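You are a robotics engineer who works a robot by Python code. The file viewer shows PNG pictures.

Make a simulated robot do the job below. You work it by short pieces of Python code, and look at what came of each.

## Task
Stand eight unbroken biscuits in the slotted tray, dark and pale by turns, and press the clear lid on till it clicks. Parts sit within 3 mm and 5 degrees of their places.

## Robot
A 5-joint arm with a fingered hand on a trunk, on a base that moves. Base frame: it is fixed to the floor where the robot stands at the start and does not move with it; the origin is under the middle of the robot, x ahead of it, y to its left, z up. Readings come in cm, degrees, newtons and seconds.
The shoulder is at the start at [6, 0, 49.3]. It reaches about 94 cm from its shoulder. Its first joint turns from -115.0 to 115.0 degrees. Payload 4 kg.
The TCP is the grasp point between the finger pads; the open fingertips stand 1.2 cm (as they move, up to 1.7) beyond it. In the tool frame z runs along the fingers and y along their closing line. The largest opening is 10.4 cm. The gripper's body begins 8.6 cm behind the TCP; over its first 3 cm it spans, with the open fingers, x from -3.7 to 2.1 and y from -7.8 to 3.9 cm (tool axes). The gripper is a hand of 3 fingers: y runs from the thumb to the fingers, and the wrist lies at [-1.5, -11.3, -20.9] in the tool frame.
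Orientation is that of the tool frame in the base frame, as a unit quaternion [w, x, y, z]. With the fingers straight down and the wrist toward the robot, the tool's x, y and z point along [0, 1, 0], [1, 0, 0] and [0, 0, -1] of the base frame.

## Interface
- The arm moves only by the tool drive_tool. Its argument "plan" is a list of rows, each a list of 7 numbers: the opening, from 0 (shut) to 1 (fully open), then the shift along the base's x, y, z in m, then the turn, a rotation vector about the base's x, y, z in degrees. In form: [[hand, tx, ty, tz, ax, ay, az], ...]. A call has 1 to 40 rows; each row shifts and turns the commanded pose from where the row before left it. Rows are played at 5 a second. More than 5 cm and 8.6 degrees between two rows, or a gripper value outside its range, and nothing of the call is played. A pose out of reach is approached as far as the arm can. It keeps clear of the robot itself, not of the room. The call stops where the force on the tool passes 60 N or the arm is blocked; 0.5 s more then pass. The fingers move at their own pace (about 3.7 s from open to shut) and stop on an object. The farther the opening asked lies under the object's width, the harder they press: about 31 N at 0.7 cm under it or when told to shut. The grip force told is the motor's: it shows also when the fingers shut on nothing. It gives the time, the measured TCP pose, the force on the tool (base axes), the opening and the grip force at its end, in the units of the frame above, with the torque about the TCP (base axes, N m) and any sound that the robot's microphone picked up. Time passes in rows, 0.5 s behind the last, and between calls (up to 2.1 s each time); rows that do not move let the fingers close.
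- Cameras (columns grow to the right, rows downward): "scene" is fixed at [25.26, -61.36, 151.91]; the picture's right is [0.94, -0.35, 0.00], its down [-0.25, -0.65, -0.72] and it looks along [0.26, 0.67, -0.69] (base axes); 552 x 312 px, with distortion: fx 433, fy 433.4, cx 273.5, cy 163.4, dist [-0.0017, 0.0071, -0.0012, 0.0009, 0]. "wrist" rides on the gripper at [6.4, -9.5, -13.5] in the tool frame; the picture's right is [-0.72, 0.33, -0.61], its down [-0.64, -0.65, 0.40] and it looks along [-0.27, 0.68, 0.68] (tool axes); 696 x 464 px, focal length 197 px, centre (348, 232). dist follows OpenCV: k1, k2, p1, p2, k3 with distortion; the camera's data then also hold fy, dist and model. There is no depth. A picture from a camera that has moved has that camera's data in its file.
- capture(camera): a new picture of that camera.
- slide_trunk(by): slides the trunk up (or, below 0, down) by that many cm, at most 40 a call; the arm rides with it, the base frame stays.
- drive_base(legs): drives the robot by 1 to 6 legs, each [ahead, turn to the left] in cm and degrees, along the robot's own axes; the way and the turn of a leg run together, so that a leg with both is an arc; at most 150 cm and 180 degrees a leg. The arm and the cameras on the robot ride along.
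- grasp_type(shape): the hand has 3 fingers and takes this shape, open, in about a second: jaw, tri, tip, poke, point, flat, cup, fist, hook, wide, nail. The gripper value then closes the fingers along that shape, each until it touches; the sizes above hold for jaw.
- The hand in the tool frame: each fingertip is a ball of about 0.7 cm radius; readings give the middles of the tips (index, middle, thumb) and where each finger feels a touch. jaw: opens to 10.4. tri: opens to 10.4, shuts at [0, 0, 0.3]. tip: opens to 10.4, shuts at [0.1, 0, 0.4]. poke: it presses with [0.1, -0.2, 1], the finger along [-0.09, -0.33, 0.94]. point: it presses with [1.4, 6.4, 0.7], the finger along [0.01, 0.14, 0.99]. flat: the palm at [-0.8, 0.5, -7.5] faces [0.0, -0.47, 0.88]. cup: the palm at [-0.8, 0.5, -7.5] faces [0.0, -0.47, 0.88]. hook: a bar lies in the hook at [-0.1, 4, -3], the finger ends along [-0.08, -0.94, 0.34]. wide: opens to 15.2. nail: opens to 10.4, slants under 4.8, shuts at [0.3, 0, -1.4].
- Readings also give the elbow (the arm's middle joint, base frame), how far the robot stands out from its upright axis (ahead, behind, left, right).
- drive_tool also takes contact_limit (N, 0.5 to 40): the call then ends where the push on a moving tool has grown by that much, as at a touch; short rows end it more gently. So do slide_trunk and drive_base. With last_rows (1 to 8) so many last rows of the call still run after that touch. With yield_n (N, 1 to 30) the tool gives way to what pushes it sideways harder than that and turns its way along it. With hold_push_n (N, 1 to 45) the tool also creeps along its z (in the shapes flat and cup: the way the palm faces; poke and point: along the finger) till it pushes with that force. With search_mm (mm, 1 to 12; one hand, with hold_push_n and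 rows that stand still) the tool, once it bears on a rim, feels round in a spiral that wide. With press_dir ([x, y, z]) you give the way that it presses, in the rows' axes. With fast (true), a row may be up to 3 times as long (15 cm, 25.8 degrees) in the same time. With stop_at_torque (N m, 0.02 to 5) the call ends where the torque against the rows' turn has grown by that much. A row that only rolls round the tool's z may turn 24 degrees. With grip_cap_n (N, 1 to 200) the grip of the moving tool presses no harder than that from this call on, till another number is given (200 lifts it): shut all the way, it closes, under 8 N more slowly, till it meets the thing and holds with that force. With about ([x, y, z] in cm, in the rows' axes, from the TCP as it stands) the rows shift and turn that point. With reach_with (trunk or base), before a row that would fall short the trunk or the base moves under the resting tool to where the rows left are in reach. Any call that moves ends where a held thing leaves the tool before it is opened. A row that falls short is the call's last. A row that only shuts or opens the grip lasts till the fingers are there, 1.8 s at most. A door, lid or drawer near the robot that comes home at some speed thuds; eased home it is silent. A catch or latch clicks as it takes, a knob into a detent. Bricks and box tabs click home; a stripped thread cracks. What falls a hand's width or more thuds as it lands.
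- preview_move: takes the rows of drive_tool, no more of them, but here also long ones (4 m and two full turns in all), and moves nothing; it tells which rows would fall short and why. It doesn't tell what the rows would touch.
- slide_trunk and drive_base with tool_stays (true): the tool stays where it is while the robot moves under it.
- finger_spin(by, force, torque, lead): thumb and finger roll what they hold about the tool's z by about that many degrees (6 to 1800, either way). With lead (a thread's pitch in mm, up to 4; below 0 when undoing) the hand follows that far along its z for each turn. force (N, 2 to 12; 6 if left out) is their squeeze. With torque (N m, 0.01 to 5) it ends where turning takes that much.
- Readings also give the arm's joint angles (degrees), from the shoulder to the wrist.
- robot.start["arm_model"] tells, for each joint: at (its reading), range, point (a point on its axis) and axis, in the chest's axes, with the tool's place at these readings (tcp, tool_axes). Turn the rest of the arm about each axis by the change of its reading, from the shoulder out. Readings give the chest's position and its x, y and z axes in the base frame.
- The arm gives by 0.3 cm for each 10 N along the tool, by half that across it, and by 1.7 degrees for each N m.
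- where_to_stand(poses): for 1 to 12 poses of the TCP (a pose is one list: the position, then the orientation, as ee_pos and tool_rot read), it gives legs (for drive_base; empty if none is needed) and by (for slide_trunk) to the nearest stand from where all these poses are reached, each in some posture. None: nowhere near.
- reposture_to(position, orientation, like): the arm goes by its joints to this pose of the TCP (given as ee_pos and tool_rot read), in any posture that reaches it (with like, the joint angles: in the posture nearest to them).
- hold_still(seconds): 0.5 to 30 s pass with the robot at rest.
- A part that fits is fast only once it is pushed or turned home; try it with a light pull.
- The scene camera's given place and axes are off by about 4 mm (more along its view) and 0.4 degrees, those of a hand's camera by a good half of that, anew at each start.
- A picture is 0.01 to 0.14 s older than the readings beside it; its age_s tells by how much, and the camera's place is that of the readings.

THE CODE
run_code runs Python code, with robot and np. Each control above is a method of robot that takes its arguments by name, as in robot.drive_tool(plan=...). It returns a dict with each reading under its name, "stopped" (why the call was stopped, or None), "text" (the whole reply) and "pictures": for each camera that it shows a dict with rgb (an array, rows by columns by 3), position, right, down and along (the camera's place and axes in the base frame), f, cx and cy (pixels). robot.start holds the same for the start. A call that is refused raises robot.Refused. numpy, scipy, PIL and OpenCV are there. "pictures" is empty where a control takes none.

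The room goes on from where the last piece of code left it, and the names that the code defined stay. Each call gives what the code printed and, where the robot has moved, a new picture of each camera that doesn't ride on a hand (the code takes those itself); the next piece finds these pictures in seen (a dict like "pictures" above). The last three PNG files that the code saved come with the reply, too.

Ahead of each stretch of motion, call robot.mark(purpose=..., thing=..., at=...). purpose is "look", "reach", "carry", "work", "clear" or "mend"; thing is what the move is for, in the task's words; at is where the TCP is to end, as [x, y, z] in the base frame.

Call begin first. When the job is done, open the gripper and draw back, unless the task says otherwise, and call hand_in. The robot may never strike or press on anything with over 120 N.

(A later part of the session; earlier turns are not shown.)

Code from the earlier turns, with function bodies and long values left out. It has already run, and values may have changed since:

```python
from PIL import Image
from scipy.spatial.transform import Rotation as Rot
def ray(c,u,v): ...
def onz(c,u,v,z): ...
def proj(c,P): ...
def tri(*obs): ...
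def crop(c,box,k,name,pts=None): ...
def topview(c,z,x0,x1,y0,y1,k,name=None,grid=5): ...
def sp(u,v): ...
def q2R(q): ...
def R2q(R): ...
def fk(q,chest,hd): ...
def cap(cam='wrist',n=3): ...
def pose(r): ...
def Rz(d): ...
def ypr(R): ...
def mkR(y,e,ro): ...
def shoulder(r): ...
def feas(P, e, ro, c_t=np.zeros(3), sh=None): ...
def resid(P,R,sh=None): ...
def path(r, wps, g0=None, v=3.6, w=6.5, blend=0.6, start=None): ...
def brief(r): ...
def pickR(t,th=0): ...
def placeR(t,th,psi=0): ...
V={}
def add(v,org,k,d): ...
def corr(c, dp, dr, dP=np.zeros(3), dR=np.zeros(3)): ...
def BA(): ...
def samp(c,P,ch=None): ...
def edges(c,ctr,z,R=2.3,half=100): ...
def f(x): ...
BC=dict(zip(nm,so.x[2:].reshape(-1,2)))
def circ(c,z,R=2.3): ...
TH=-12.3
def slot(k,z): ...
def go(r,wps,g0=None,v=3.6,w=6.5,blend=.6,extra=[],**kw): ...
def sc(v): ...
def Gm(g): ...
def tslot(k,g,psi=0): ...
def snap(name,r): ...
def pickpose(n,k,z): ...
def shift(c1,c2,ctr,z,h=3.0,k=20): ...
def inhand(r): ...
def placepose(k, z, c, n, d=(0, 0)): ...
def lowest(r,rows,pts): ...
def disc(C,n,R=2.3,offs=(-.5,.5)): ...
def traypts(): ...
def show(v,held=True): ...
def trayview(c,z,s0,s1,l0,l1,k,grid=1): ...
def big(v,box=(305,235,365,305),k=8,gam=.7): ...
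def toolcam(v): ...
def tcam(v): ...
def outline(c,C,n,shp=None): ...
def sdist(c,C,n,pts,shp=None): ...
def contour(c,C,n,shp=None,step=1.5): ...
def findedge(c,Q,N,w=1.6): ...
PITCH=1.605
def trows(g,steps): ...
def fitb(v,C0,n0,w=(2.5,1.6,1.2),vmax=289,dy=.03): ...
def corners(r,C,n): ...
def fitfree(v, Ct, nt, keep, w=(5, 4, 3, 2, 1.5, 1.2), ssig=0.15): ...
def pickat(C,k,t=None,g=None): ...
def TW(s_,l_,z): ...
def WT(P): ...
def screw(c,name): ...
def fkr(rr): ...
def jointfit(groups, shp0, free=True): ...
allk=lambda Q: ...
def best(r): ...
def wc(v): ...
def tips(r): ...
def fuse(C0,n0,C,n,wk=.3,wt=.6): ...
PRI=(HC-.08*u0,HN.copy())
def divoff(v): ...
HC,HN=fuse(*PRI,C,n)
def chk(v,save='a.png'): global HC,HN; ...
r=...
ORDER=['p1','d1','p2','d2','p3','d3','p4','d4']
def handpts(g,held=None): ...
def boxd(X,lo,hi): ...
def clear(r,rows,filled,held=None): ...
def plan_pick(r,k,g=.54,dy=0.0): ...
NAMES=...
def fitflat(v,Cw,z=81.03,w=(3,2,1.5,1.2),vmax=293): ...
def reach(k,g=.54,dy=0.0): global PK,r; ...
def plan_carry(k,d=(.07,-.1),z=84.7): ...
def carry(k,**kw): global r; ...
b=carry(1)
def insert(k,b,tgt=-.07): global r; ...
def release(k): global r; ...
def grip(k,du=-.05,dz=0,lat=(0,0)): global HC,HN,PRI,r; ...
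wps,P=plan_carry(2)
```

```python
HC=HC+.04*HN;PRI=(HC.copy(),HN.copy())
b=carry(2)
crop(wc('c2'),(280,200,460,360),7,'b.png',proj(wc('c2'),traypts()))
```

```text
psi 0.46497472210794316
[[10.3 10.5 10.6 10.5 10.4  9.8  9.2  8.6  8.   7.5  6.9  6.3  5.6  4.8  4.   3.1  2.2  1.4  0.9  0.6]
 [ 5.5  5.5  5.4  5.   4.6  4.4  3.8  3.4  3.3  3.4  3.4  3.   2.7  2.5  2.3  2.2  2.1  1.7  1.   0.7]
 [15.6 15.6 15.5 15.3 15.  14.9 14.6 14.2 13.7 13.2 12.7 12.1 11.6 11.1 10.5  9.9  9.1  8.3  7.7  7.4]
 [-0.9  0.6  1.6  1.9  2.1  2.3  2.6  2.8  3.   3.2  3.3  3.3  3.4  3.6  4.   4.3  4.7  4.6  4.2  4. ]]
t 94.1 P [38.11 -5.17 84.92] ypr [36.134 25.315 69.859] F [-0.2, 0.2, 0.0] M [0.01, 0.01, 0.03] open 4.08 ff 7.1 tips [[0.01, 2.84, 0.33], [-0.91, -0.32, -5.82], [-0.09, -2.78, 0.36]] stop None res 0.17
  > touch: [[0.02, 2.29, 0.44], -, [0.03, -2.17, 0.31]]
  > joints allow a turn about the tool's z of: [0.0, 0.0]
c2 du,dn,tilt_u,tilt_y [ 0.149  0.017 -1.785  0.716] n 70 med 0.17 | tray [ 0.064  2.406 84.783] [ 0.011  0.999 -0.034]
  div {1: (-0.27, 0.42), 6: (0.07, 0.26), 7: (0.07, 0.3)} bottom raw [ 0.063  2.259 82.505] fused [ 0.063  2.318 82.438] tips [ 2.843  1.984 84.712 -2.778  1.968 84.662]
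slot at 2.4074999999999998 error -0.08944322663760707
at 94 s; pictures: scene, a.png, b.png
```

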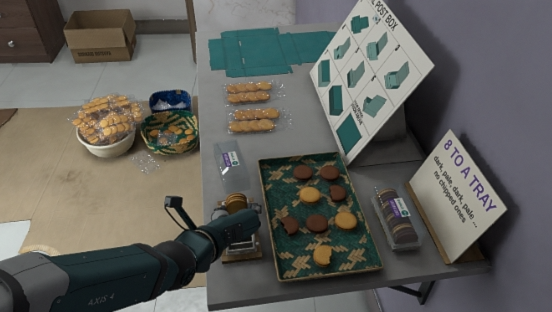

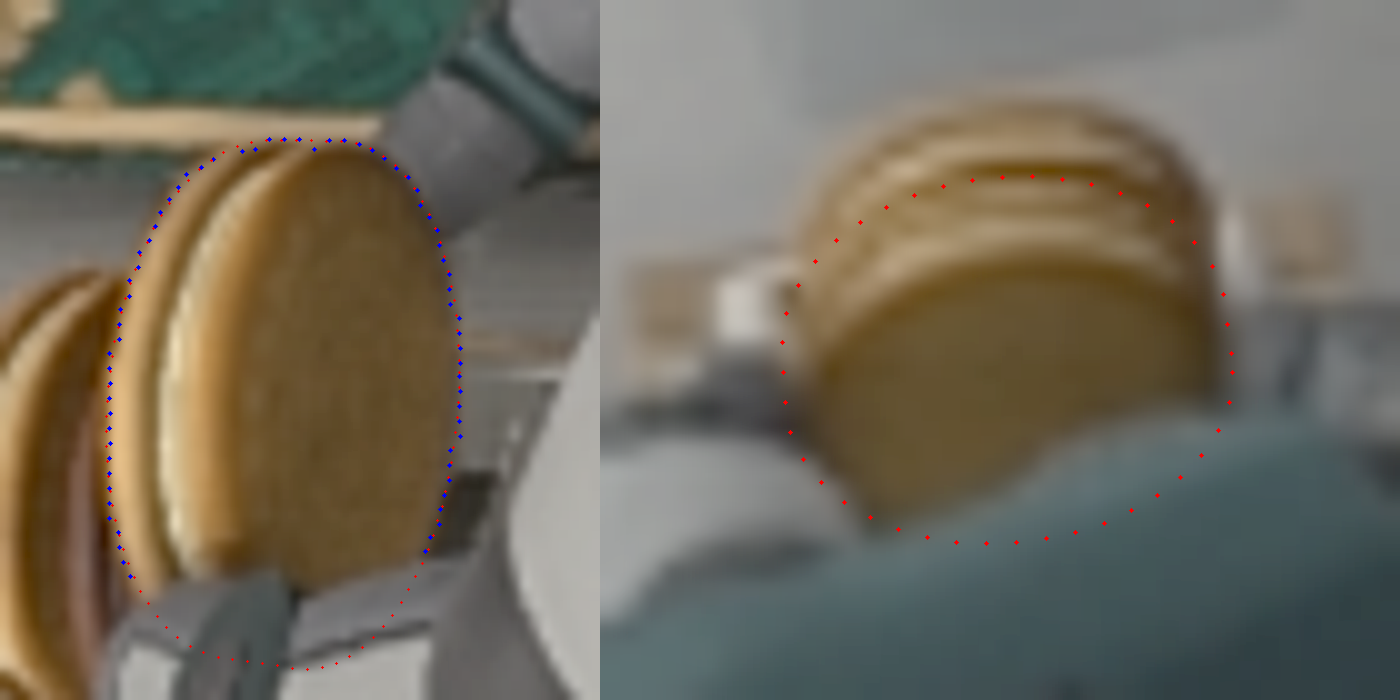

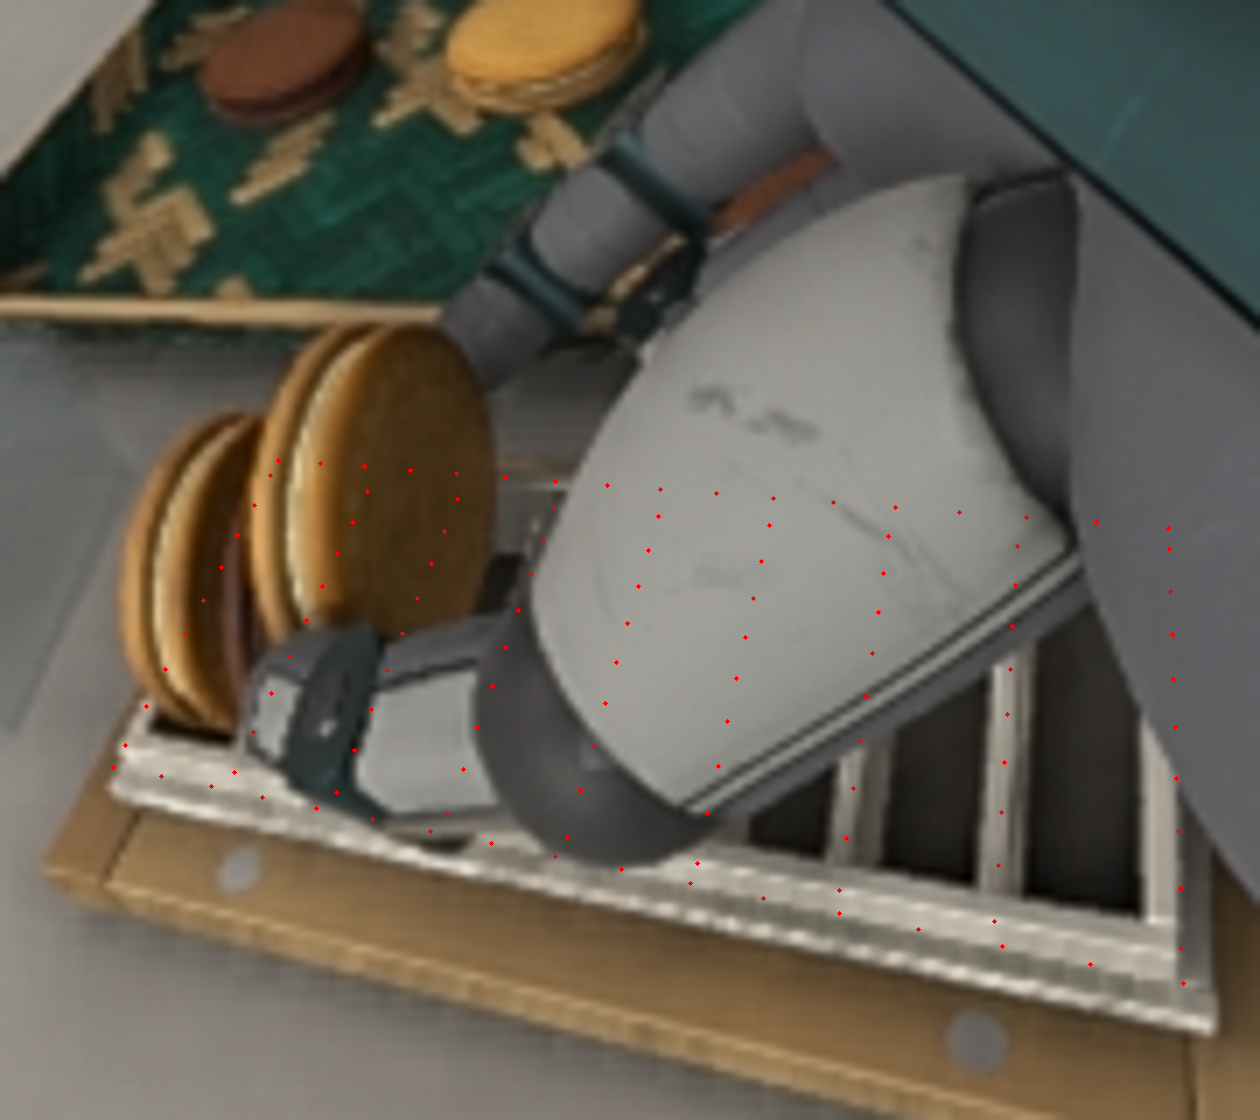

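```python
if insert(2,b):
    release(2)
    wps,PK=plan_pick(r,3,.52,-.05);clear(r,path(r,wps,v=2,w=7.5,start=best(r)),3)
```

```text
t 96.5 P [38.21 -5.17 83.09] ypr [36.134 25.315 69.859] F [-0.2, 0.3, -0.1] M [0.02, 0.02, 0.01] open 4.08 ff 6.8 tips [[0.01, 2.84, 0.33], [-0.91, -0.32, -5.82], [-0.09, -2.78, 0.36]] stop None res 0.07
  > touch: [[-0.07, 2.24, 0.46], -, [0.01, -2.3, 0.28]]
  > joints allow a turn about the tool's z of: [0.0, 0.0]
centre [ 0.082  2.471 82.915] tips [ 2.861  2.075 82.911 -2.759  2.059 82.857]
i2 du,dn,tilt_u,tilt_y [0.108 0.015 0.611 0.753] n 59 med 0.18 | tray [ 0.083  2.489 83.023] [ 0.022  1.    -0.016]
t 97.8 P [38.21 -5.17 83.06] ypr [36.134 25.315 69.859] F [0.0, -0.2, 0.5] M [0.0, 0.01, -0.01] open 5.49 ff 0.1 tips [[0.0, 3.38, 0.39], [-0.86, -0.46, -4.85], [-0.04, -3.48, 0.29]] stop None res 0.07
  > mean force: [0.2, -0.12, 0.16]
  > joints allow a turn about the tool's z of: [0.0, 0.0]
[[ 0.4  0.9  0.8  0.1 -0.3 -0.4 -0.   0.7  1.6  2.6  3.7  4.6  5.5  6.5  7.3  7.5  6.8  6.1  5.3  4.4  3.9]
 [ 0.7  1.8  2.4  2.4  2.3  2.3  2.4  2.5  2.7  3.3  3.9  4.7  5.7  6.6  7.6  8.4  9.2  8.9  8.   7.   6.5]
 [ 7.6  8.2  8.3  7.7  7.   6.6  6.2  5.7  5.3  5.   4.9  5.   5.5  6.   6.3  6.7  7.3  7.5  7.3  6.9  6.7]
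 [ 2.4  3.1  3.5  3.6  3.8  4.1  4.4  4.2  3.5  3.   2.7  2.5  2.2  2.   1.9  1.8  1.7  1.5  0.9 -0.  -0.5]]
at 98 s; pictures: scene, a.png, b.png
```

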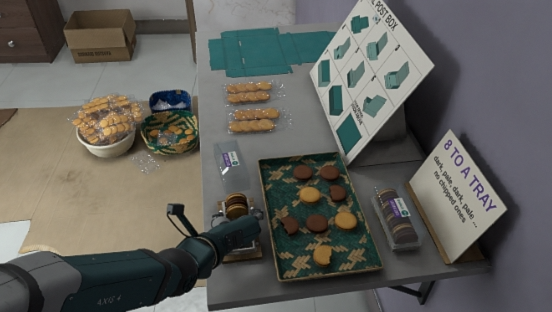

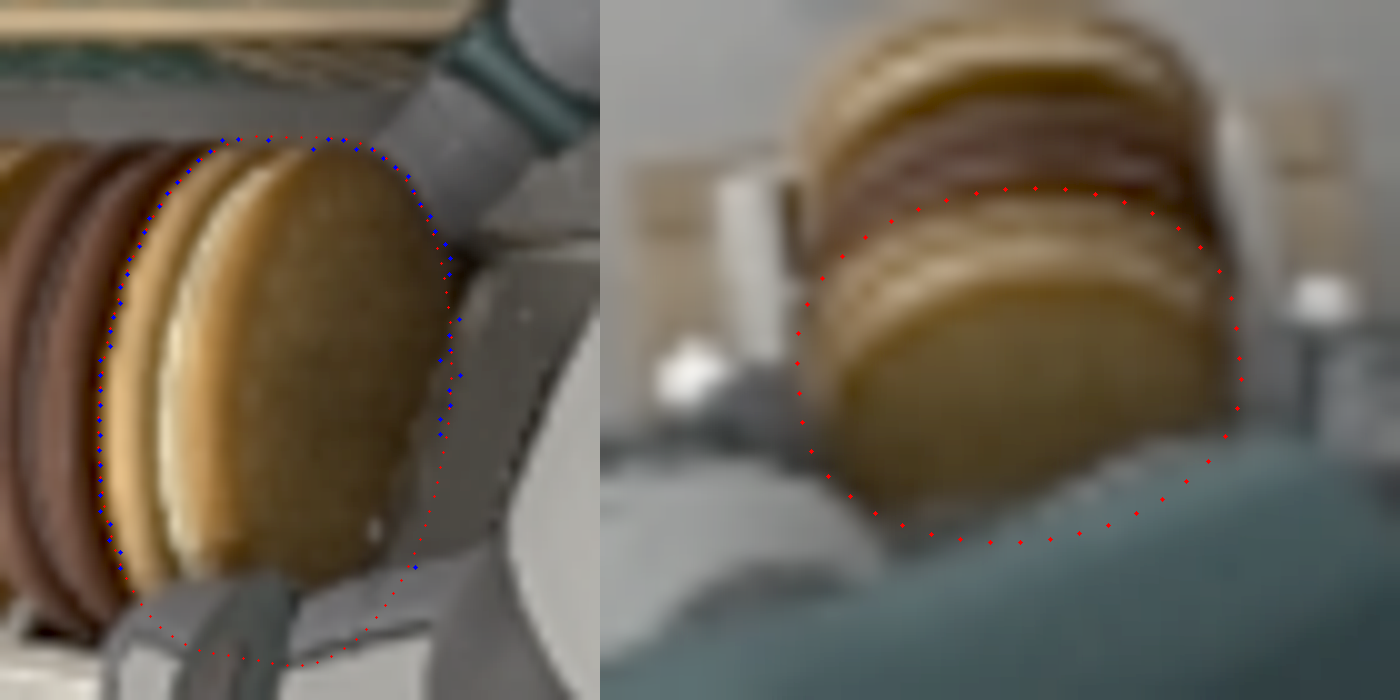

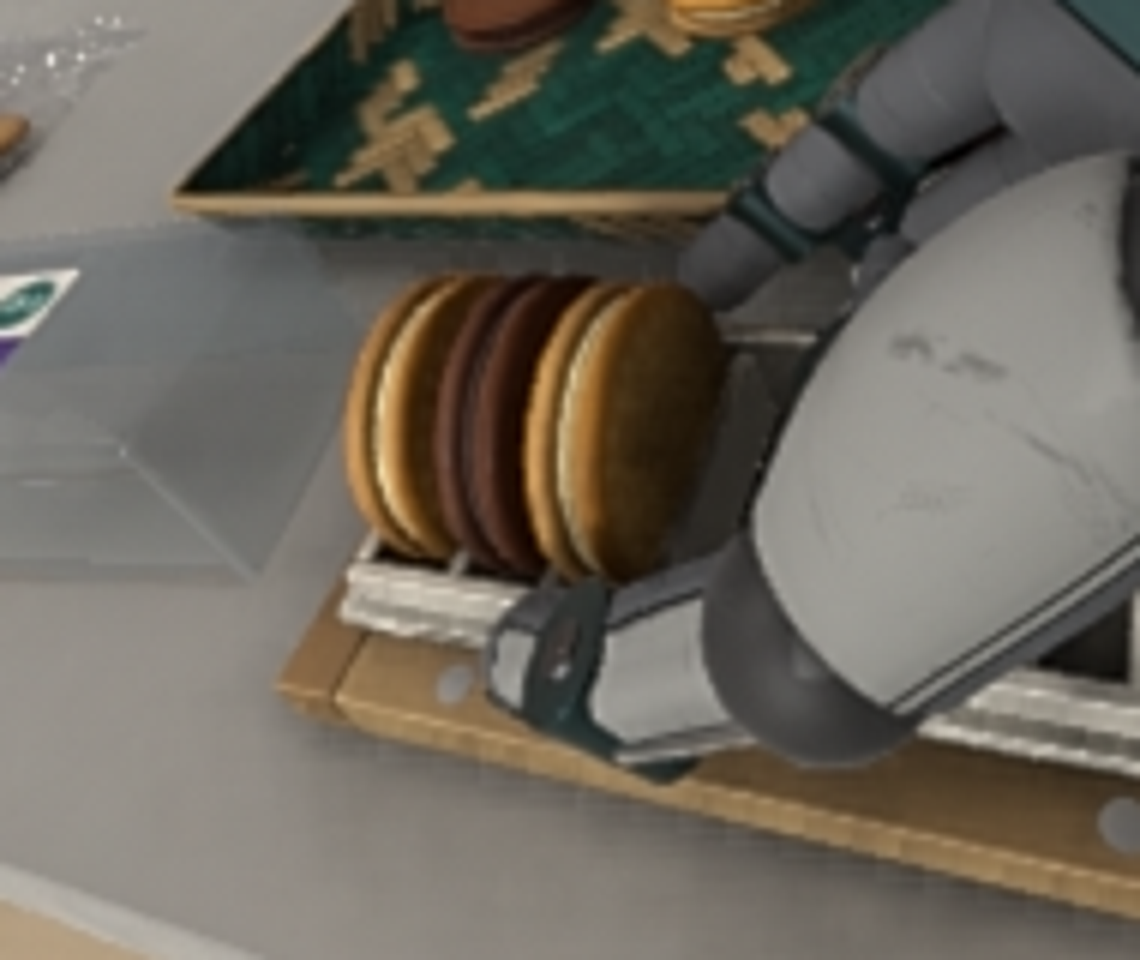

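```python
def plan_pick(r,k,g=.54,dy=0.0):
    n_=ORDER[k];P0,R0=best(r);_,e0,ro0=ypr(R0)
    C=np.array([BC[n_][0]+.0,BC[n_][1]-.07,81.3]);P,e,ro,R=pickat(C,k)
    uh=np.cross(R[:,1],[0,0,-1.]);P=P+R[:,1]*dy+uh*.08
    A=P0+Rz(TH)@np.array([0,-1.2,4.1]);M=(A+P)/2;M[2]=88
    return [(A,e0,ro0,.52),(M,(e0+e)/2,(ro0+ro)/2,g),(P+[0,0,3.2],e,ro,g),(P+[0,0,1.1],e,ro,g)],(P,e,ro)
def clear(r,rows,filled,held=None):
    P,R=best(r);out=[]
    for q in rows:
        P=P+np.array(q[1:4])*100;R=Rot.from_rotvec(q[4:],degrees=True).as_matrix()@R
        X,rad=handpts(q[0],held);X=WT(P+X@R.T)
        db=np.hypot(np.maximum(0,np.hypot(X[:,0],X[:,2]-82.6)-2.3),np.maximum(0,np.maximum(X[:,1]-6.2,(4.5-filled)*PITCH-.6-X[:,1])))
        out.append([(db-rad).min(),(boxd(X,[-2.8,-6.6,80],[2.8,6.6,82.1])-rad).min(),(boxd(X,[-3.6,10.3,80],[3.7,24.5,84.1])-rad).min(),(boxd(X,[6.3,-14.5,80],[26.2,18.7,82.0])-rad).min()])
    print(np.array(out).T.round(1));return np.array(out).min(0)
def reach(k,g=.54,dy=0.0):
    global r,PK
    wps,PK=plan_pick(r,k,g,dy);ex=trows(g,[(0,0,-.4),(0,0,-.35),(0,0,-.2),(0,0,-.1)])
    assert clear(r,path(r,wps,v=2,w=7.5,start=best(r))+ex,k)[:3].min()>.25
    robot.mark(purpose='reach',thing=NAMES[k],at=[float(a) for a in PK[0]])
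    r=go(r,wps,g0=.52,v=2,w=7.5,extra=ex);snap('a%d'%k,r)
    return fitflat('a%d'%k,BC[ORDER[k]]+[.0,-.07])
xb=reach(3,.52,-.1)
```

```text
[[ 0.4  1.1  1.9  1.7  1.1  0.8  0.7  1.   1.5  2.3  3.2  4.1  5.   5.8  6.8  7.5  7.6  6.8  6.1  5.3  4.4  3.9  3.5  3.1  2.9  2.8]
 [ 0.8  2.2  3.5  3.8  3.7  3.6  3.5  3.4  3.4  3.6  4.   4.5  5.2  6.   6.9  7.8  8.6  9.3  8.9  8.   7.   6.5  6.1  5.8  5.6  5.5]
 [ 7.5  7.9  8.4  8.2  7.7  7.2  6.7  6.2  5.7  5.3  5.   5.   5.1  5.6  6.1  6.5  6.9  7.4  7.5  7.3  6.9  6.7  6.5  6.3  6.2  6.2]
 [ 2.5  3.4  4.5  4.8  4.9  5.1  5.3  5.5  4.7  4.1  3.7  3.3  3.   2.7  2.4  2.2  2.   1.8  1.6  0.8 -0.  -0.5 -0.9 -0.9 -0.9 -0.9]]
t 103.5 P [56.    2.95 81.55] ypr [ 37.381  41.502 -48.611] F [0.0, -0.4, 1.9] M [0.0, -0.04, 0.02] open 5.43 ff 0.0 tips [[0.0, 3.38, 0.39], [-0.9, -0.36, -4.72], [-0.04, -3.48, 0.29]] stop None res -0.08
  > touch: [[0.25, 3.6, 1.16], -, [0.44, -3.9, 1.2]]
  > joints allow a turn about the tool's z of: [0.0, 0.0]
flat fit [56.417  2.736] vs [56.435  2.831] n 66 | biscuit from tips: u -0.17 y -0.03 (map: u -0.16 y 0.07), tips z [81.202 81.329]
at 103 s; pictures: scene, a.png
```

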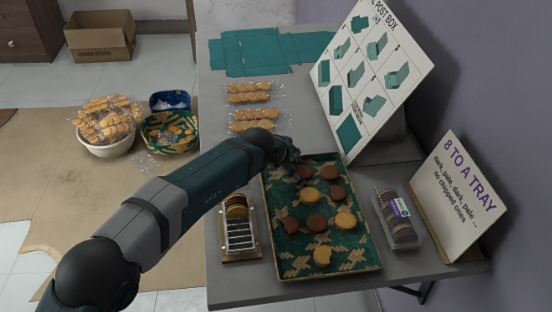

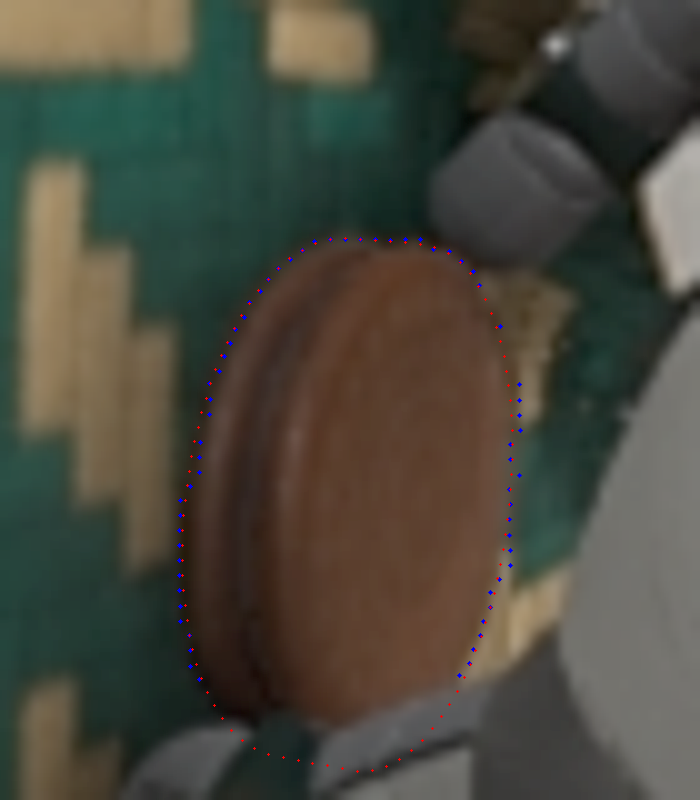

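```python
def plan_carry(k,d=(.07,-.1),z=84.7):
    P,e,ro,R=placepose(k,z,HC,HN,d=d);print('psi',-np.degrees(np.arcsin(R[2,1])))
    P0,R0=best(r);_,e0,ro0=ypr(R0)
    far=WT(P0)[1]-WT(P)[1]>3
    A=P0+[0,0,3.5];Bq=P+Rz(TH)@np.array([.3,-.8,2.9 if far else 1.9]);M=(A+Bq)/2;M[2]=88.6 if far else 87.8
    if far:M=M+Rz(TH)@np.array([1,-.2*(WT(P0)[1]-WT(P)[1]),0])
    return [(A,e0,ro0,.3),(M,(e0+e)/2,(ro0+ro)/2,.3),(Bq,e,ro,.3),(P+[0,0,.5],e,ro,.3)],P
def carry(k,**kw):
    global r
    wps,P=plan_carry(k,**kw);assert clear(r,path(r,wps,v=2,w=7.5,start=best(r)),k,(HC,HN))[:3].min()>.35
    robot.mark(purpose='carry',thing=NAMES[k],at=[float(a) for a in P-[0,0,1.9]])
    r=go(r,wps,v=2,w=7.5,extra=trows(.3,[(0,0,-.25),(0,0,-.17),(0,0,-.08)]));snap('c%d'%k,r)
    b=chk('c%d'%k);print('slot at',(3.5-k)*PITCH,'error',b[1]-(3.5-k)*PITCH)
    c=wc('c%d'%k);crop(c,(240,200,460,380),6,'b.png',proj(c,traypts()));print([screw(c,s_) for s_ in('sFL','sNL')]);return b
grip(3,du=-.14);b=carry(3)
```

```text
t 104.6 P [55.99  2.96 81.56] ypr [ 37.381  41.502 -48.611] F [-0.1, 0.4, 2.5] M [0.03, -0.03, 0.05] open 3.99 ff 7.5 tips [[0.03, 2.9, 0.38], [-0.89, -0.36, -5.41], [-0.03, -2.8, 0.26]] stop None res -0.07
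  > mean force: [-0.13, 0.46, 2.53]
  > touch: [[0.05, 2.57, 0.55], -, [-0.01, -2.42, 0.37]]
  > joints allow a turn about the tool's z of: [0.0, 0.0]
(array([0.004, 0.071, 0.616]), array([0.562, 0.004, 0.827])) n-offset 0.5117403352834771 tips z [81.19  81.344]
g3 du,dn,tilt_u,tilt_y [-0.193  0.085 -0.104  2.848] n 62 med 0.33 | tray [16.273 13.535 80.935] [ 0.005  0.049 -0.999]
psi -1.230550589600353
[[ 3.6  5.1  6.4  7.1  7.9  8.3  7.9  7.1  6.4  5.7  4.8  3.8  2.9  2.2  1.9  1.6  1.3  1.3  1.   0.7  0.6]
 [ 6.2  7.8  9.1  9.9  9.3  8.7  8.   7.3  6.6  6.   5.5  4.8  4.4  4.1  3.5  3.2  3.1  2.9  2.1  1.2  0.7]
 [ 6.5  7.2  7.7  7.8  7.6  7.4  7.   6.9  7.   7.5  7.9  8.   8.2  8.6  8.8  9.   9.4  9.7  9.5  9.2  9. ]
 [-0.9  0.6  1.8  2.2  2.4  2.7  3.   3.3  3.6  3.9  4.   3.9  3.7  3.6  3.8  4.1  4.7  5.2  5.1  4.4  4.1]]
t 109.7 P [37.77 -6.86 85.1 ] ypr [35.18  26.101 66.373] F [0.2, -0.9, -0.2] M [0.02, -0.01, 0.0] open 4.07 ff 7.3 tips [[0.03, 2.9, 0.38], [-0.97, -0.26, -5.8], [-0.03, -2.8, 0.26]] stop None res -0.19
  > touch: [[-0.05, 2.24, 0.47], -, [-0.09, -2.28, 0.2]]
  > joints allow a turn about the tool's z of: [0.0, 0.0]
c3 du,dn,tilt_u,tilt_y [-0.266  0.164 -0.794  0.619] n 52 med 0.20 | tray [ 0.063  0.777 84.453] [ 0.009  1.    -0.019]
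  div {7: (0.03, 0.26)} bottom raw [ 0.063  0.703 82.173] fused [ 0.059  0.596 82.36 ] tips [ 2.875  0.423 84.937 -2.823  0.253 84.828]
slot at 0.8025 error -0.20647966375597326
[(array([ 0.038, -0.009,  0.   ]), np.float64(0.14945067724886912)), (array([ 0.049, -0.03 ,  0.   ]), np.float64(0.18230375248794953))]
at 110 s; pictures: scene, a.png, b.png
```

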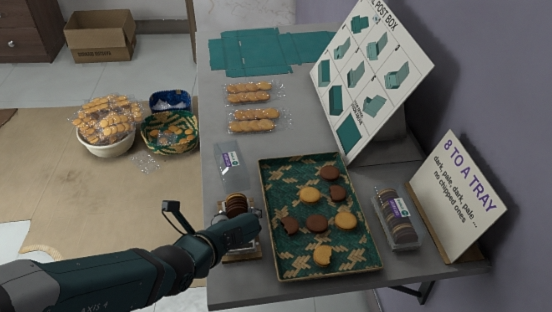

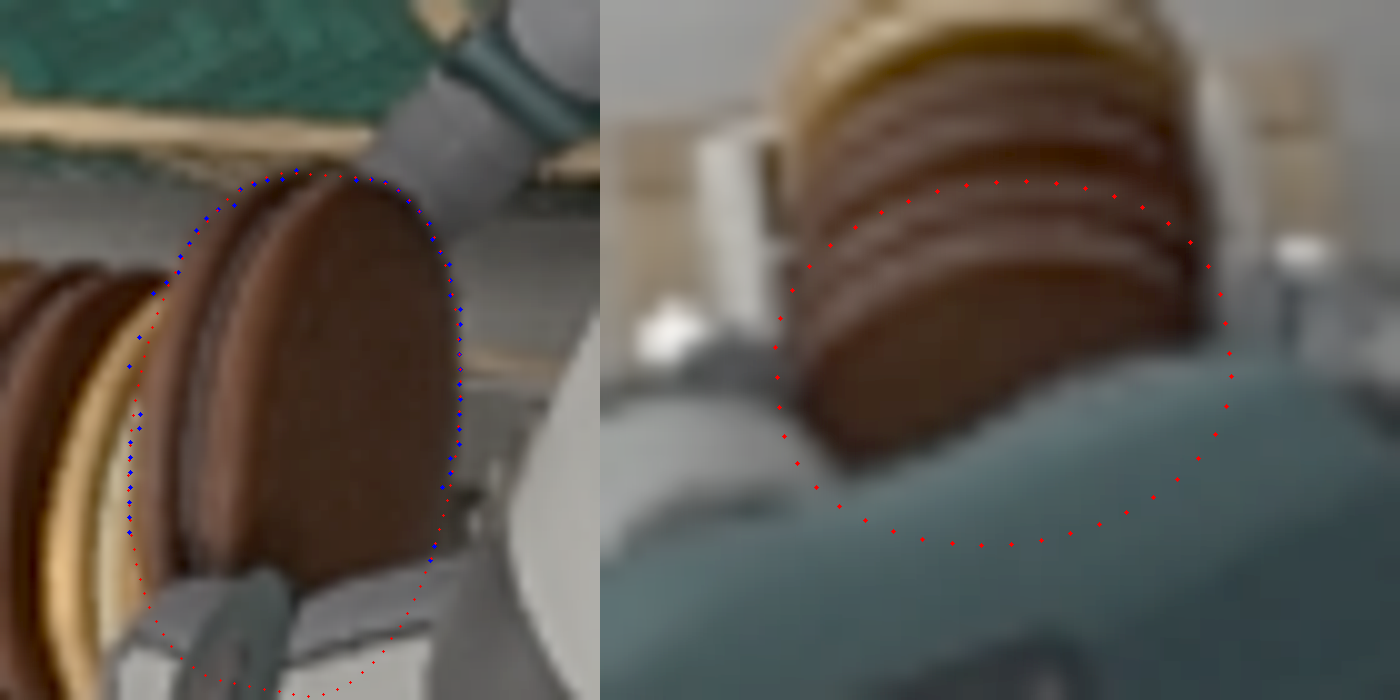

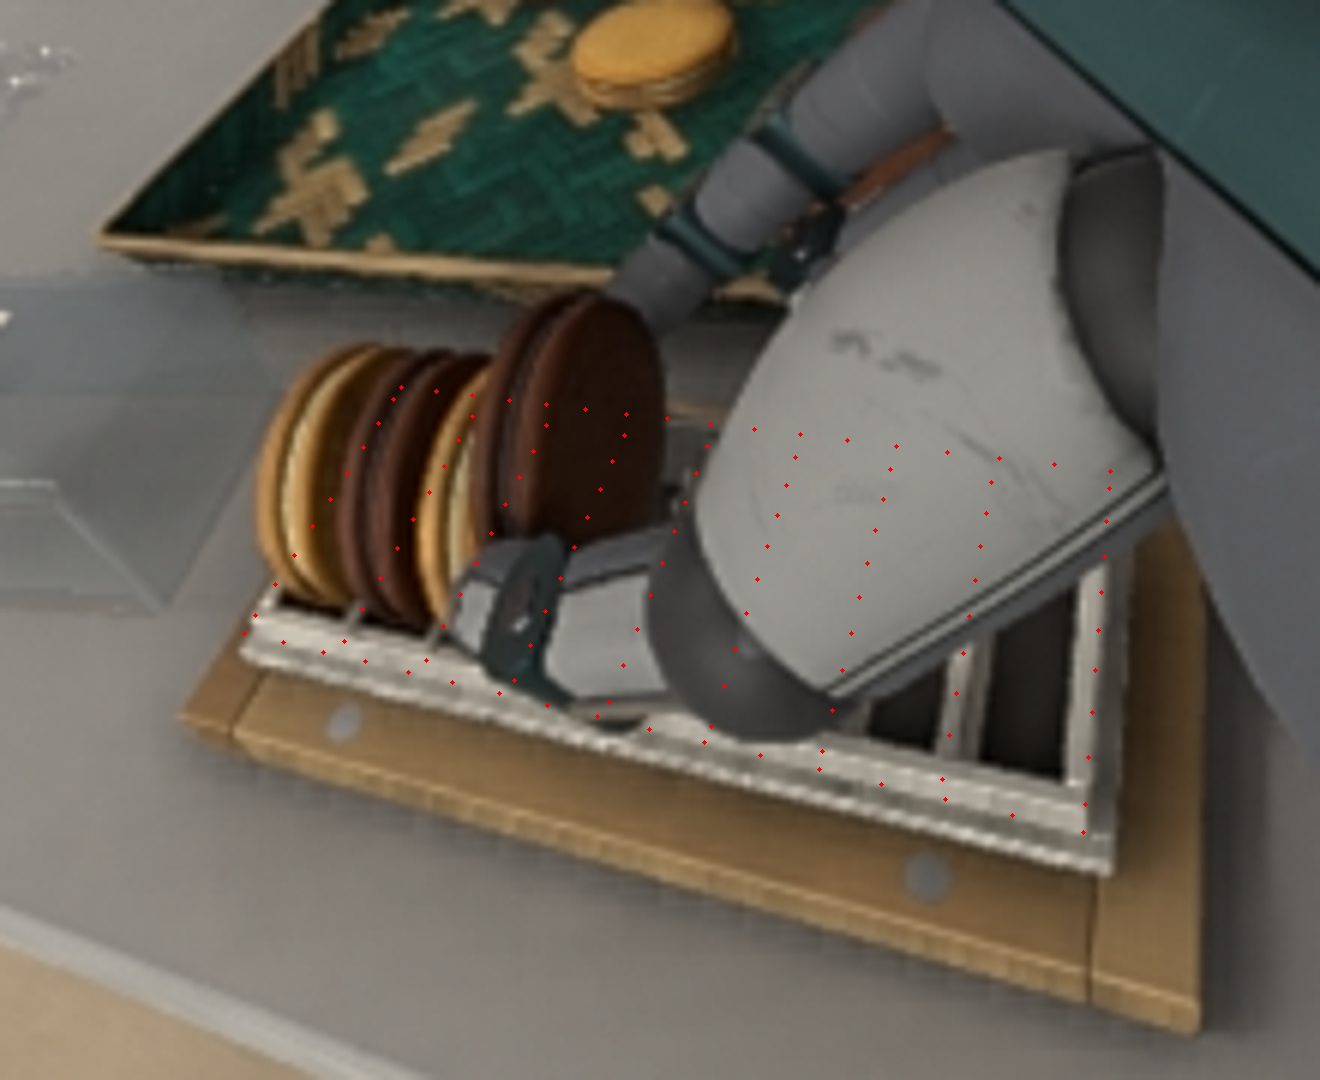

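```python
def divoff(v):
    c=wc(v);ls=np.arange(-.8,.8,.02);out={}
    for i in range(3,8):
        l0=(3-i)*PITCH
        I=np.mean([samp(c,np.array([TW(s_,l0+l_,81.8 if i<7 else 82.07) for l_ in ls])).mean(1) for s_ in(-1.9,-1.7,-1.5)],0)
        j=25+I[25:55].argmax();hi=I[j];lo1=I[max(0,j-18)];lo2=I[min(79,j+18)]
        if hi-max(lo1,lo2)<25:continue
        a=j
        while I[a]>(hi+lo1)/2:a-=1
        b=j
        while I[b]>(hi+lo2)/2:b+=1
        out[i+1]=(round(float(ls[a]+ls[b])/2,2),round(float(ls[b]-ls[a]),2))
    return out
for v in['c2','c3']:print(divoff(v),[screw(wc(v),s_)[0][:2].round(2) for s_ in('sFL','sNL')])
b=b+[0,.06,-.1];HC=HC+.06*HN-.1*np.cross([0,1,0],HN)
if insert(3,b):release(3)
```

```text
{6: (0.07, 0.26), 7: (0.05, 0.34), 8: (0.04, 0.32)} [array([0.06, 0.02]), array([0.05, 0.02])]
{7: (0.03, 0.26), 8: (-0.02, 0.32)} [array([ 0.04, -0.01]), array([ 0.05, -0.03])]
t 112.5 P [37.94 -6.74 83.22] ypr [35.18  26.101 66.373] F [0.0, 0.0, 0.0] M [-0.02, -0.01, -0.01] open 4.07 ff 6.5 tips [[0.03, 2.9, 0.38], [-0.97, -0.26, -5.8], [-0.03, -2.8, 0.26]] stop None res -0.19
  > touch: [[-0.01, 2.28, 0.36], -, [-0.15, -2.25, 0.34]]
  > joints allow a turn about the tool's z of: [0.0, 0.0]
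centre [ 0.182  0.829 82.74 ] tips [ 2.996  0.561 83.14  -2.702  0.389 83.027]
i3 du,dn,tilt_u,tilt_y [-0.092  0.059  0.79   0.702] n 42 med 0.18 | tray [ 0.184  0.886 82.647] [ 0.018  1.    -0.003]
t 113.8 P [37.94 -6.73 83.21] ypr [35.18  26.101 66.373] F [0.0, 0.0, 0.8] M [-0.01, 0.0, -0.02] open 5.44 ff 0.1 tips [[-0.02, 3.39, 0.5], [-0.87, -0.38, -4.88], [0.02, -3.62, 0.31]] stop None res -0.17
  > mean force: [-0.13, -0.16, -0.11]
  > joints allow a turn about the tool's z of: [0.0, 0.0]
at 114 s; pictures: scene, a.png, b.png
```

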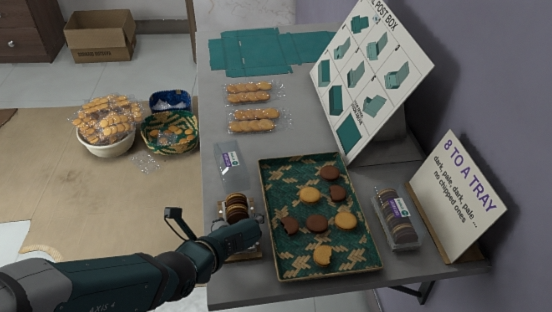

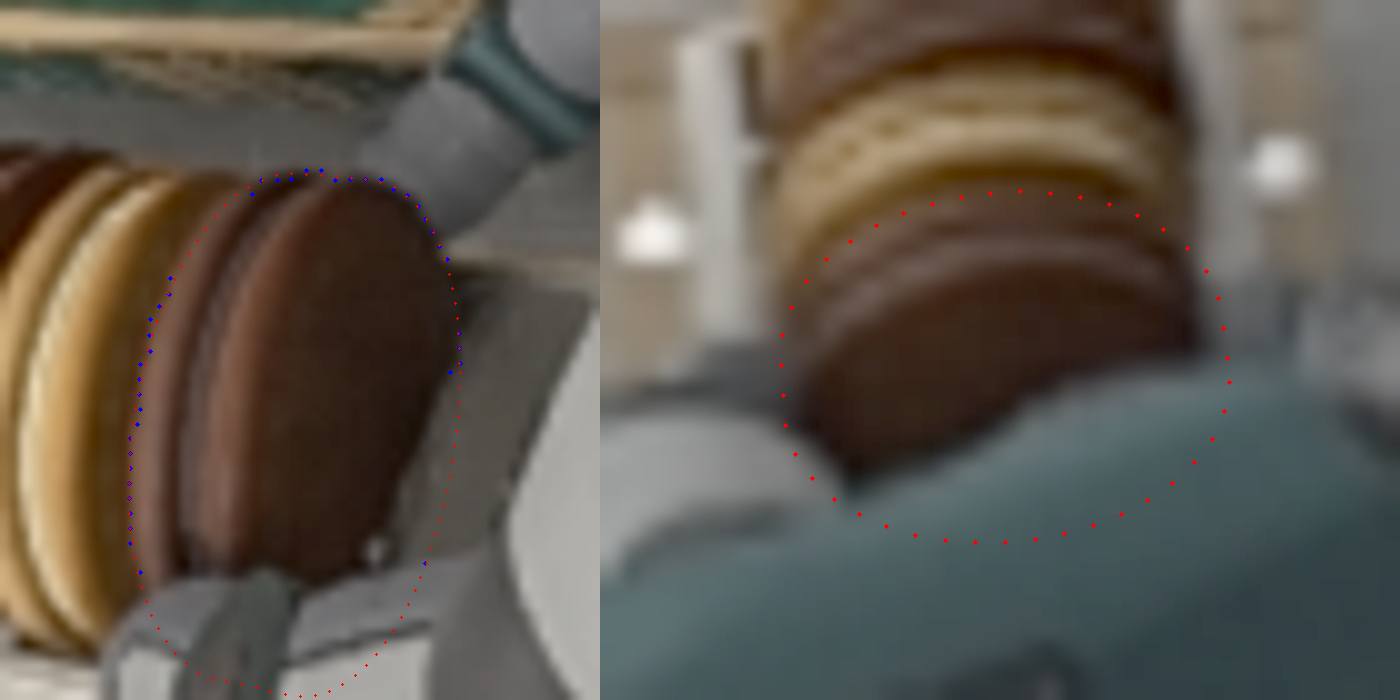

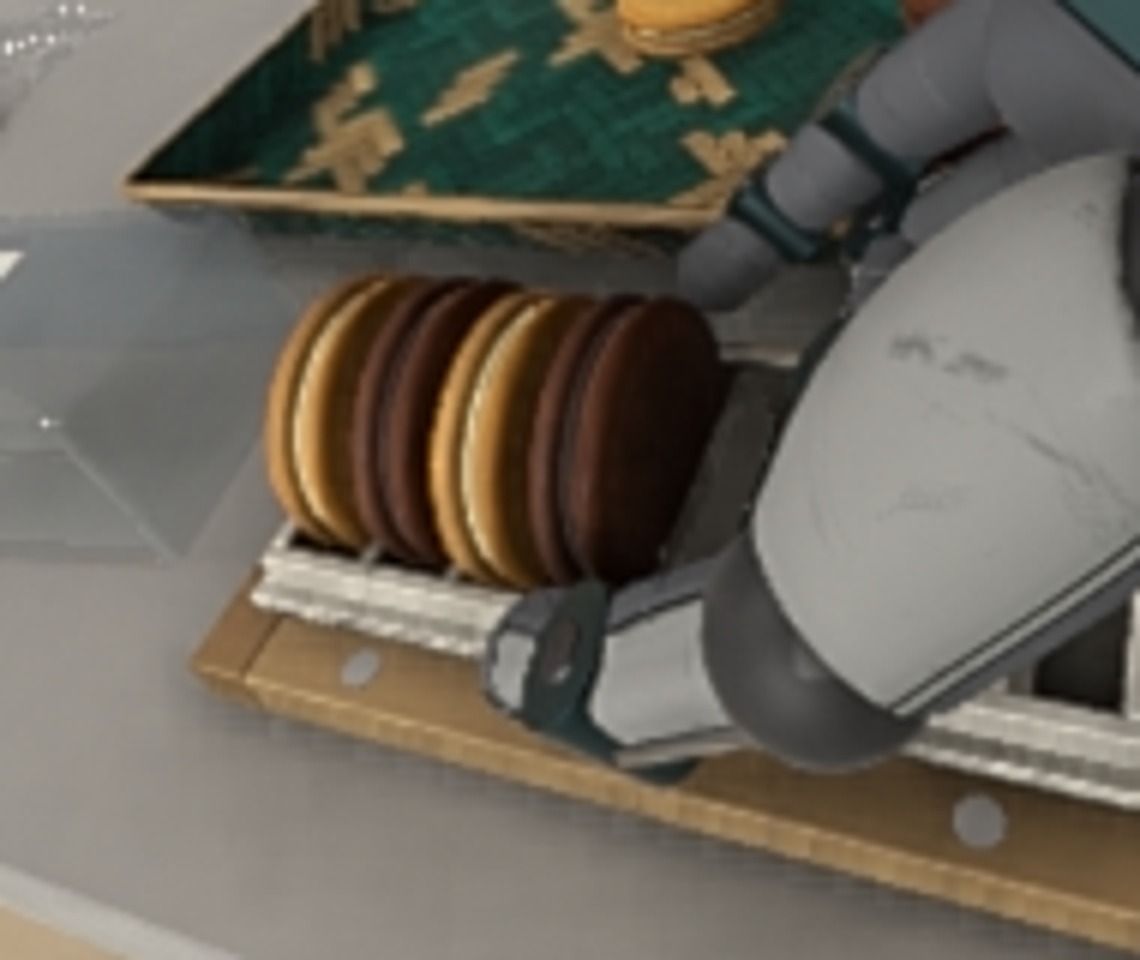

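```python
def chk(v,save='a.png'):
    global HC,HN
    rr=V[v]['r'];C,n,a=fitb(v,HC,HN);HC,HN=fuse(*PRI,C,n,wk=.45,wt=.7);Image.fromarray(a).save(save)
    sw=[screw(wc(v),s_) for s_ in('sFL','sNL')];sw=[q[0][1] for q in sw if q[1]>.12 and np.abs(q[0]).max()<.3]
    o=(np.mean(sw) if sw else 0)+.05
    P_,R_=best(rr);out=[]
    for C_,n_ in((C,n),(HC,HN)):
        c=WT(P_+R_@C_);m=Rz(-TH)@R_@n_;dd=np.array([0,0,-1.])+m*m[2];dd/=np.linalg.norm(dd);out.append(c+2.28*dd-[0,o,0])
    print('  div',divoff(v),'o',o,'bottom raw',out[0],'fused',out[1],'tips',(WT(tips(rr))[[0,2]]-[0,o,0]).ravel());return out[1]
def grip(k,du=-.05,dz=0,lat=(0,0)):
    global r,HC,HN,PRI
    pre=trows(r['opening']/10.45,[(lat[0],lat[1],dz)]) if dz or lat!=(0,0) else []
    r=robot.drive_tool(plan=pre+trows(.3,[(0,0,0),(0,0,0)]),grip_cap_n=7);brief(r);snap('g%d'%k,r)
    HC,HN=inhand(r);print('n-offset',HC@HN,'tips z',tips(r)[[0,2],2]);HC=HC+du*np.cross([0,1,0],HN)+max(0,.59-HC@HN)*HN;PRI=(HC.copy(),HN.copy());print(PRI)
    C,n,a=fitb('g%d'%k,HC,HN);Image.fromarray(a).save('b.png')
    assert 3.85<r['opening']<4.5 and r['finger_force']>4.5
xb=reach(4,.53,0)
```

```text
[[ 0.3  1.   1.9  1.7  1.2  0.8  0.7  1.   1.6  2.3  3.2  4.2  5.   5.9  6.7  7.3  7.2  6.4  5.8  4.9  4.1  3.6  3.3  3.   2.8  2.7]
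 [ 0.8  2.2  3.5  3.8  3.7  3.6  3.5  3.4  3.4  3.5  4.   4.5  5.2  6.1  6.9  7.8  8.3  8.9  8.2  7.2  6.3  5.8  5.4  5.   4.8  4.7]
 [ 9.1  9.5 10.1 10.1  9.8  9.5  9.2  9.1  9.   9.   9.   9.1  9.3  9.4  9.5  9.7  9.7  9.5  9.1  8.5  8.   7.7  7.5  7.3  7.2  7.2]
 [ 2.6  3.5  4.7  5.   5.1  5.3  5.5  5.4  4.6  4.   3.6  3.2  2.9  2.6  2.4  2.1  1.9  1.8  1.5  0.8 -0.  -0.5 -0.9 -0.9 -0.9 -0.9]]
t 119.2 P [54.59 -3.79 81.54] ypr [ 33.794  39.197 -51.359] F [0.6, -0.3, 0.6] M [-0.03, -0.02, 0.05] open 5.53 ff 0.1 tips [[0.05, 3.53, 0.39], [-0.87, -0.38, -4.88], [0.0, -3.66, 0.32]] stop None res 0.10
  > touch: [-, -, [0.26, -3.99, 1.21]]
  > joints allow a turn about the tool's z of: [0.0, 0.0]
flat fit [55.006 -4.259] vs [55.094 -4.161] n 65 | biscuit from tips: u -0.30 y -0.28 (map: u -0.36 y -0.16), tips z [81.198 81.244]
at 119 s; pictures: scene, a.png
```

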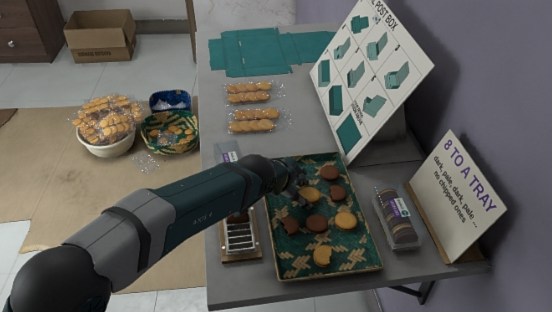

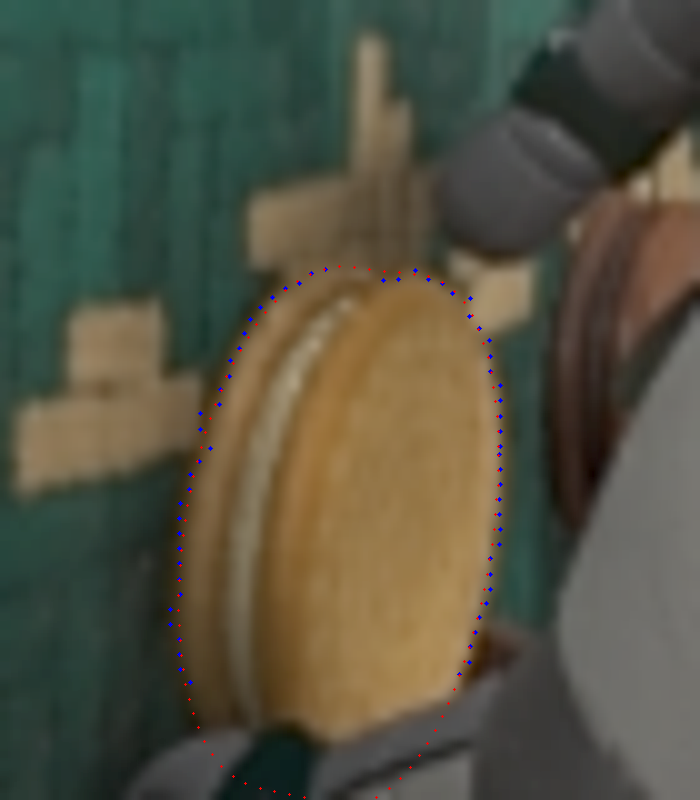

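```python
grip(4,du=-.14,lat=(.16,-.15));b=carry(4)
```

```text
t 120.6 P [54.82 -3.97 81.56] ypr [ 33.886  39.304 -51.233] F [1.6, 0.5, 1.2] M [0.0, -0.02, 0.03] open 3.87 ff 3.4 tips [[-0.08, 2.71, 0.4], [-0.92, -0.38, -5.5], [0.03, -2.75, 0.32]] stop None res -0.31
  > mean force: [-0.02, -0.24, 1.01]
  > touch: [[-0.05, 2.38, 0.58], -, [0.0, -2.3, 0.42]]
  > joints allow a turn about the tool's z of: [0.0, 0.0]
n-offset 0.5814448178721107 tips z [81.344 81.315]
(array([ 0.036, -0.001,  0.713]), array([ 0.604, -0.005,  0.797]))
g4 du,dn,tilt_u,tilt_y [ 0.001 -0.005 -0.86   0.843] n 67 med 0.21 | tray [16.343  6.496 81.016] [ 0.016  0.013 -1.   ]
Traceback (most recent call last):
  File "code62", line 2, in <module>
    grip(4,du=-.14,lat=(.16,-.15));b=carry(4)
    ~~~~^^^^^^^^^^^^^^^^^^^^^^^^^^
  File "code61", line 17, in grip
    assert 3.85<r['opening']<4.5 and r['finger_force']>4.5
           ^^^^^^^^^^^^^^^^^^^^^^^^^^^^^^^^^^^^^^^^^^^^^^^
AssertionError
at 121 s; pictures: scene, b.png
```

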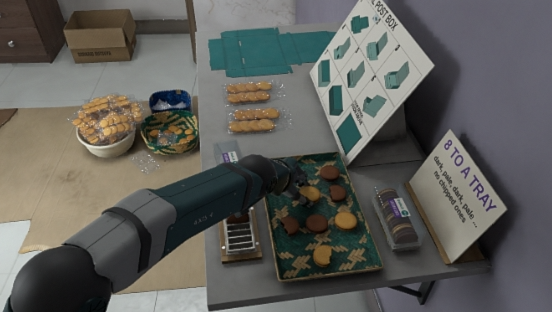

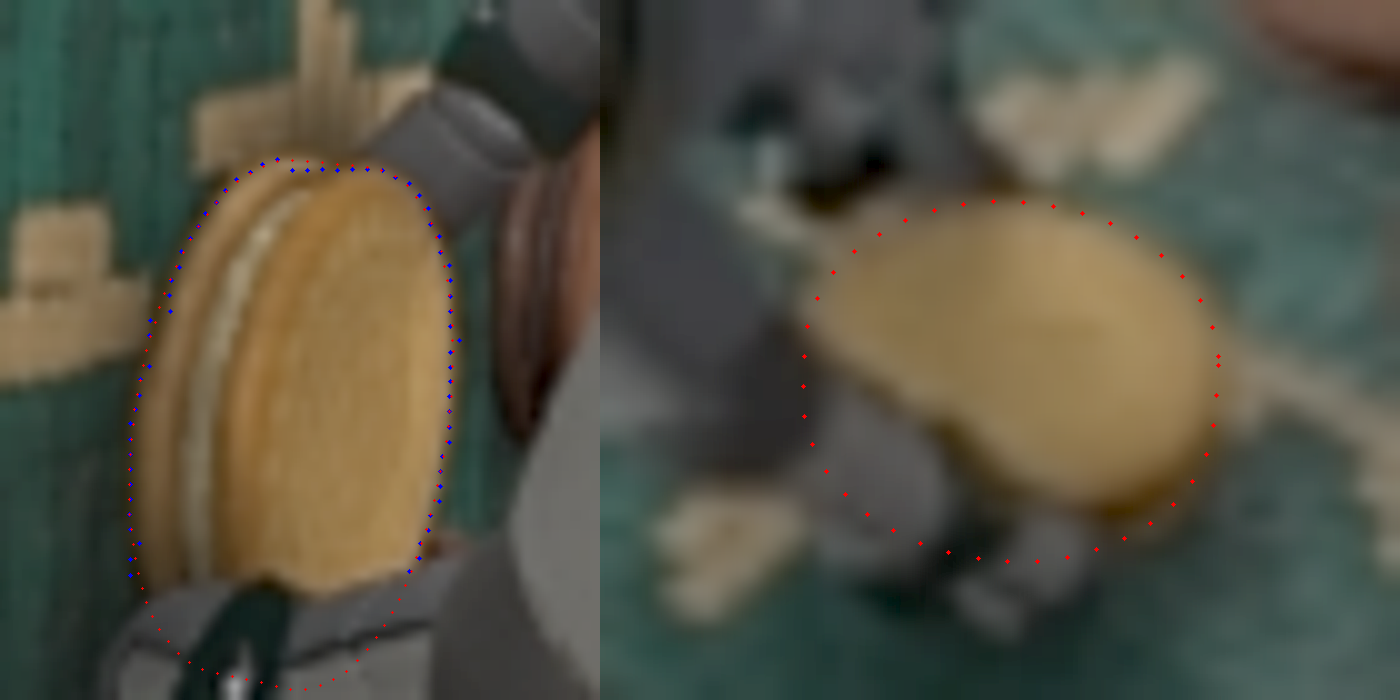

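```python
r=robot.drive_tool(plan=trows(.25,[(0,0,0)]),grip_cap_n=7);brief(r);snap('g4b',r)
C,n,a=fitb('g4b',HC,HN);Image.fromarray(a).save('b.png')
```

```text
t 121.3 P [54.83 -3.98 81.53] ypr [ 33.785  39.378 -51.336] F [0.6, 0.1, 1.9] M [-0.02, -0.03, 0.02] open 4.18 ff 6.8 tips [[-0.02, 2.8, 0.38], [-0.84, -0.3, -5.5], [0.03, -2.75, 0.32]] stop None res -0.18
  > mean force: [0.08, -0.07, 1.32]
  > touch: [[0.01, 2.44, 0.42], -, [-0.02, -2.41, 0.44]]
  > joints allow a turn about the tool's z of: [0.0, 0.0]
g4b du,dn,tilt_u,tilt_y [ 0.049 -0.068 -0.972  0.489] n 67 med 0.21 | tray [16.344  6.505 81.084] [ 0.018  0.006 -1.   ]
at 121 s; pictures: scene, b.png
```

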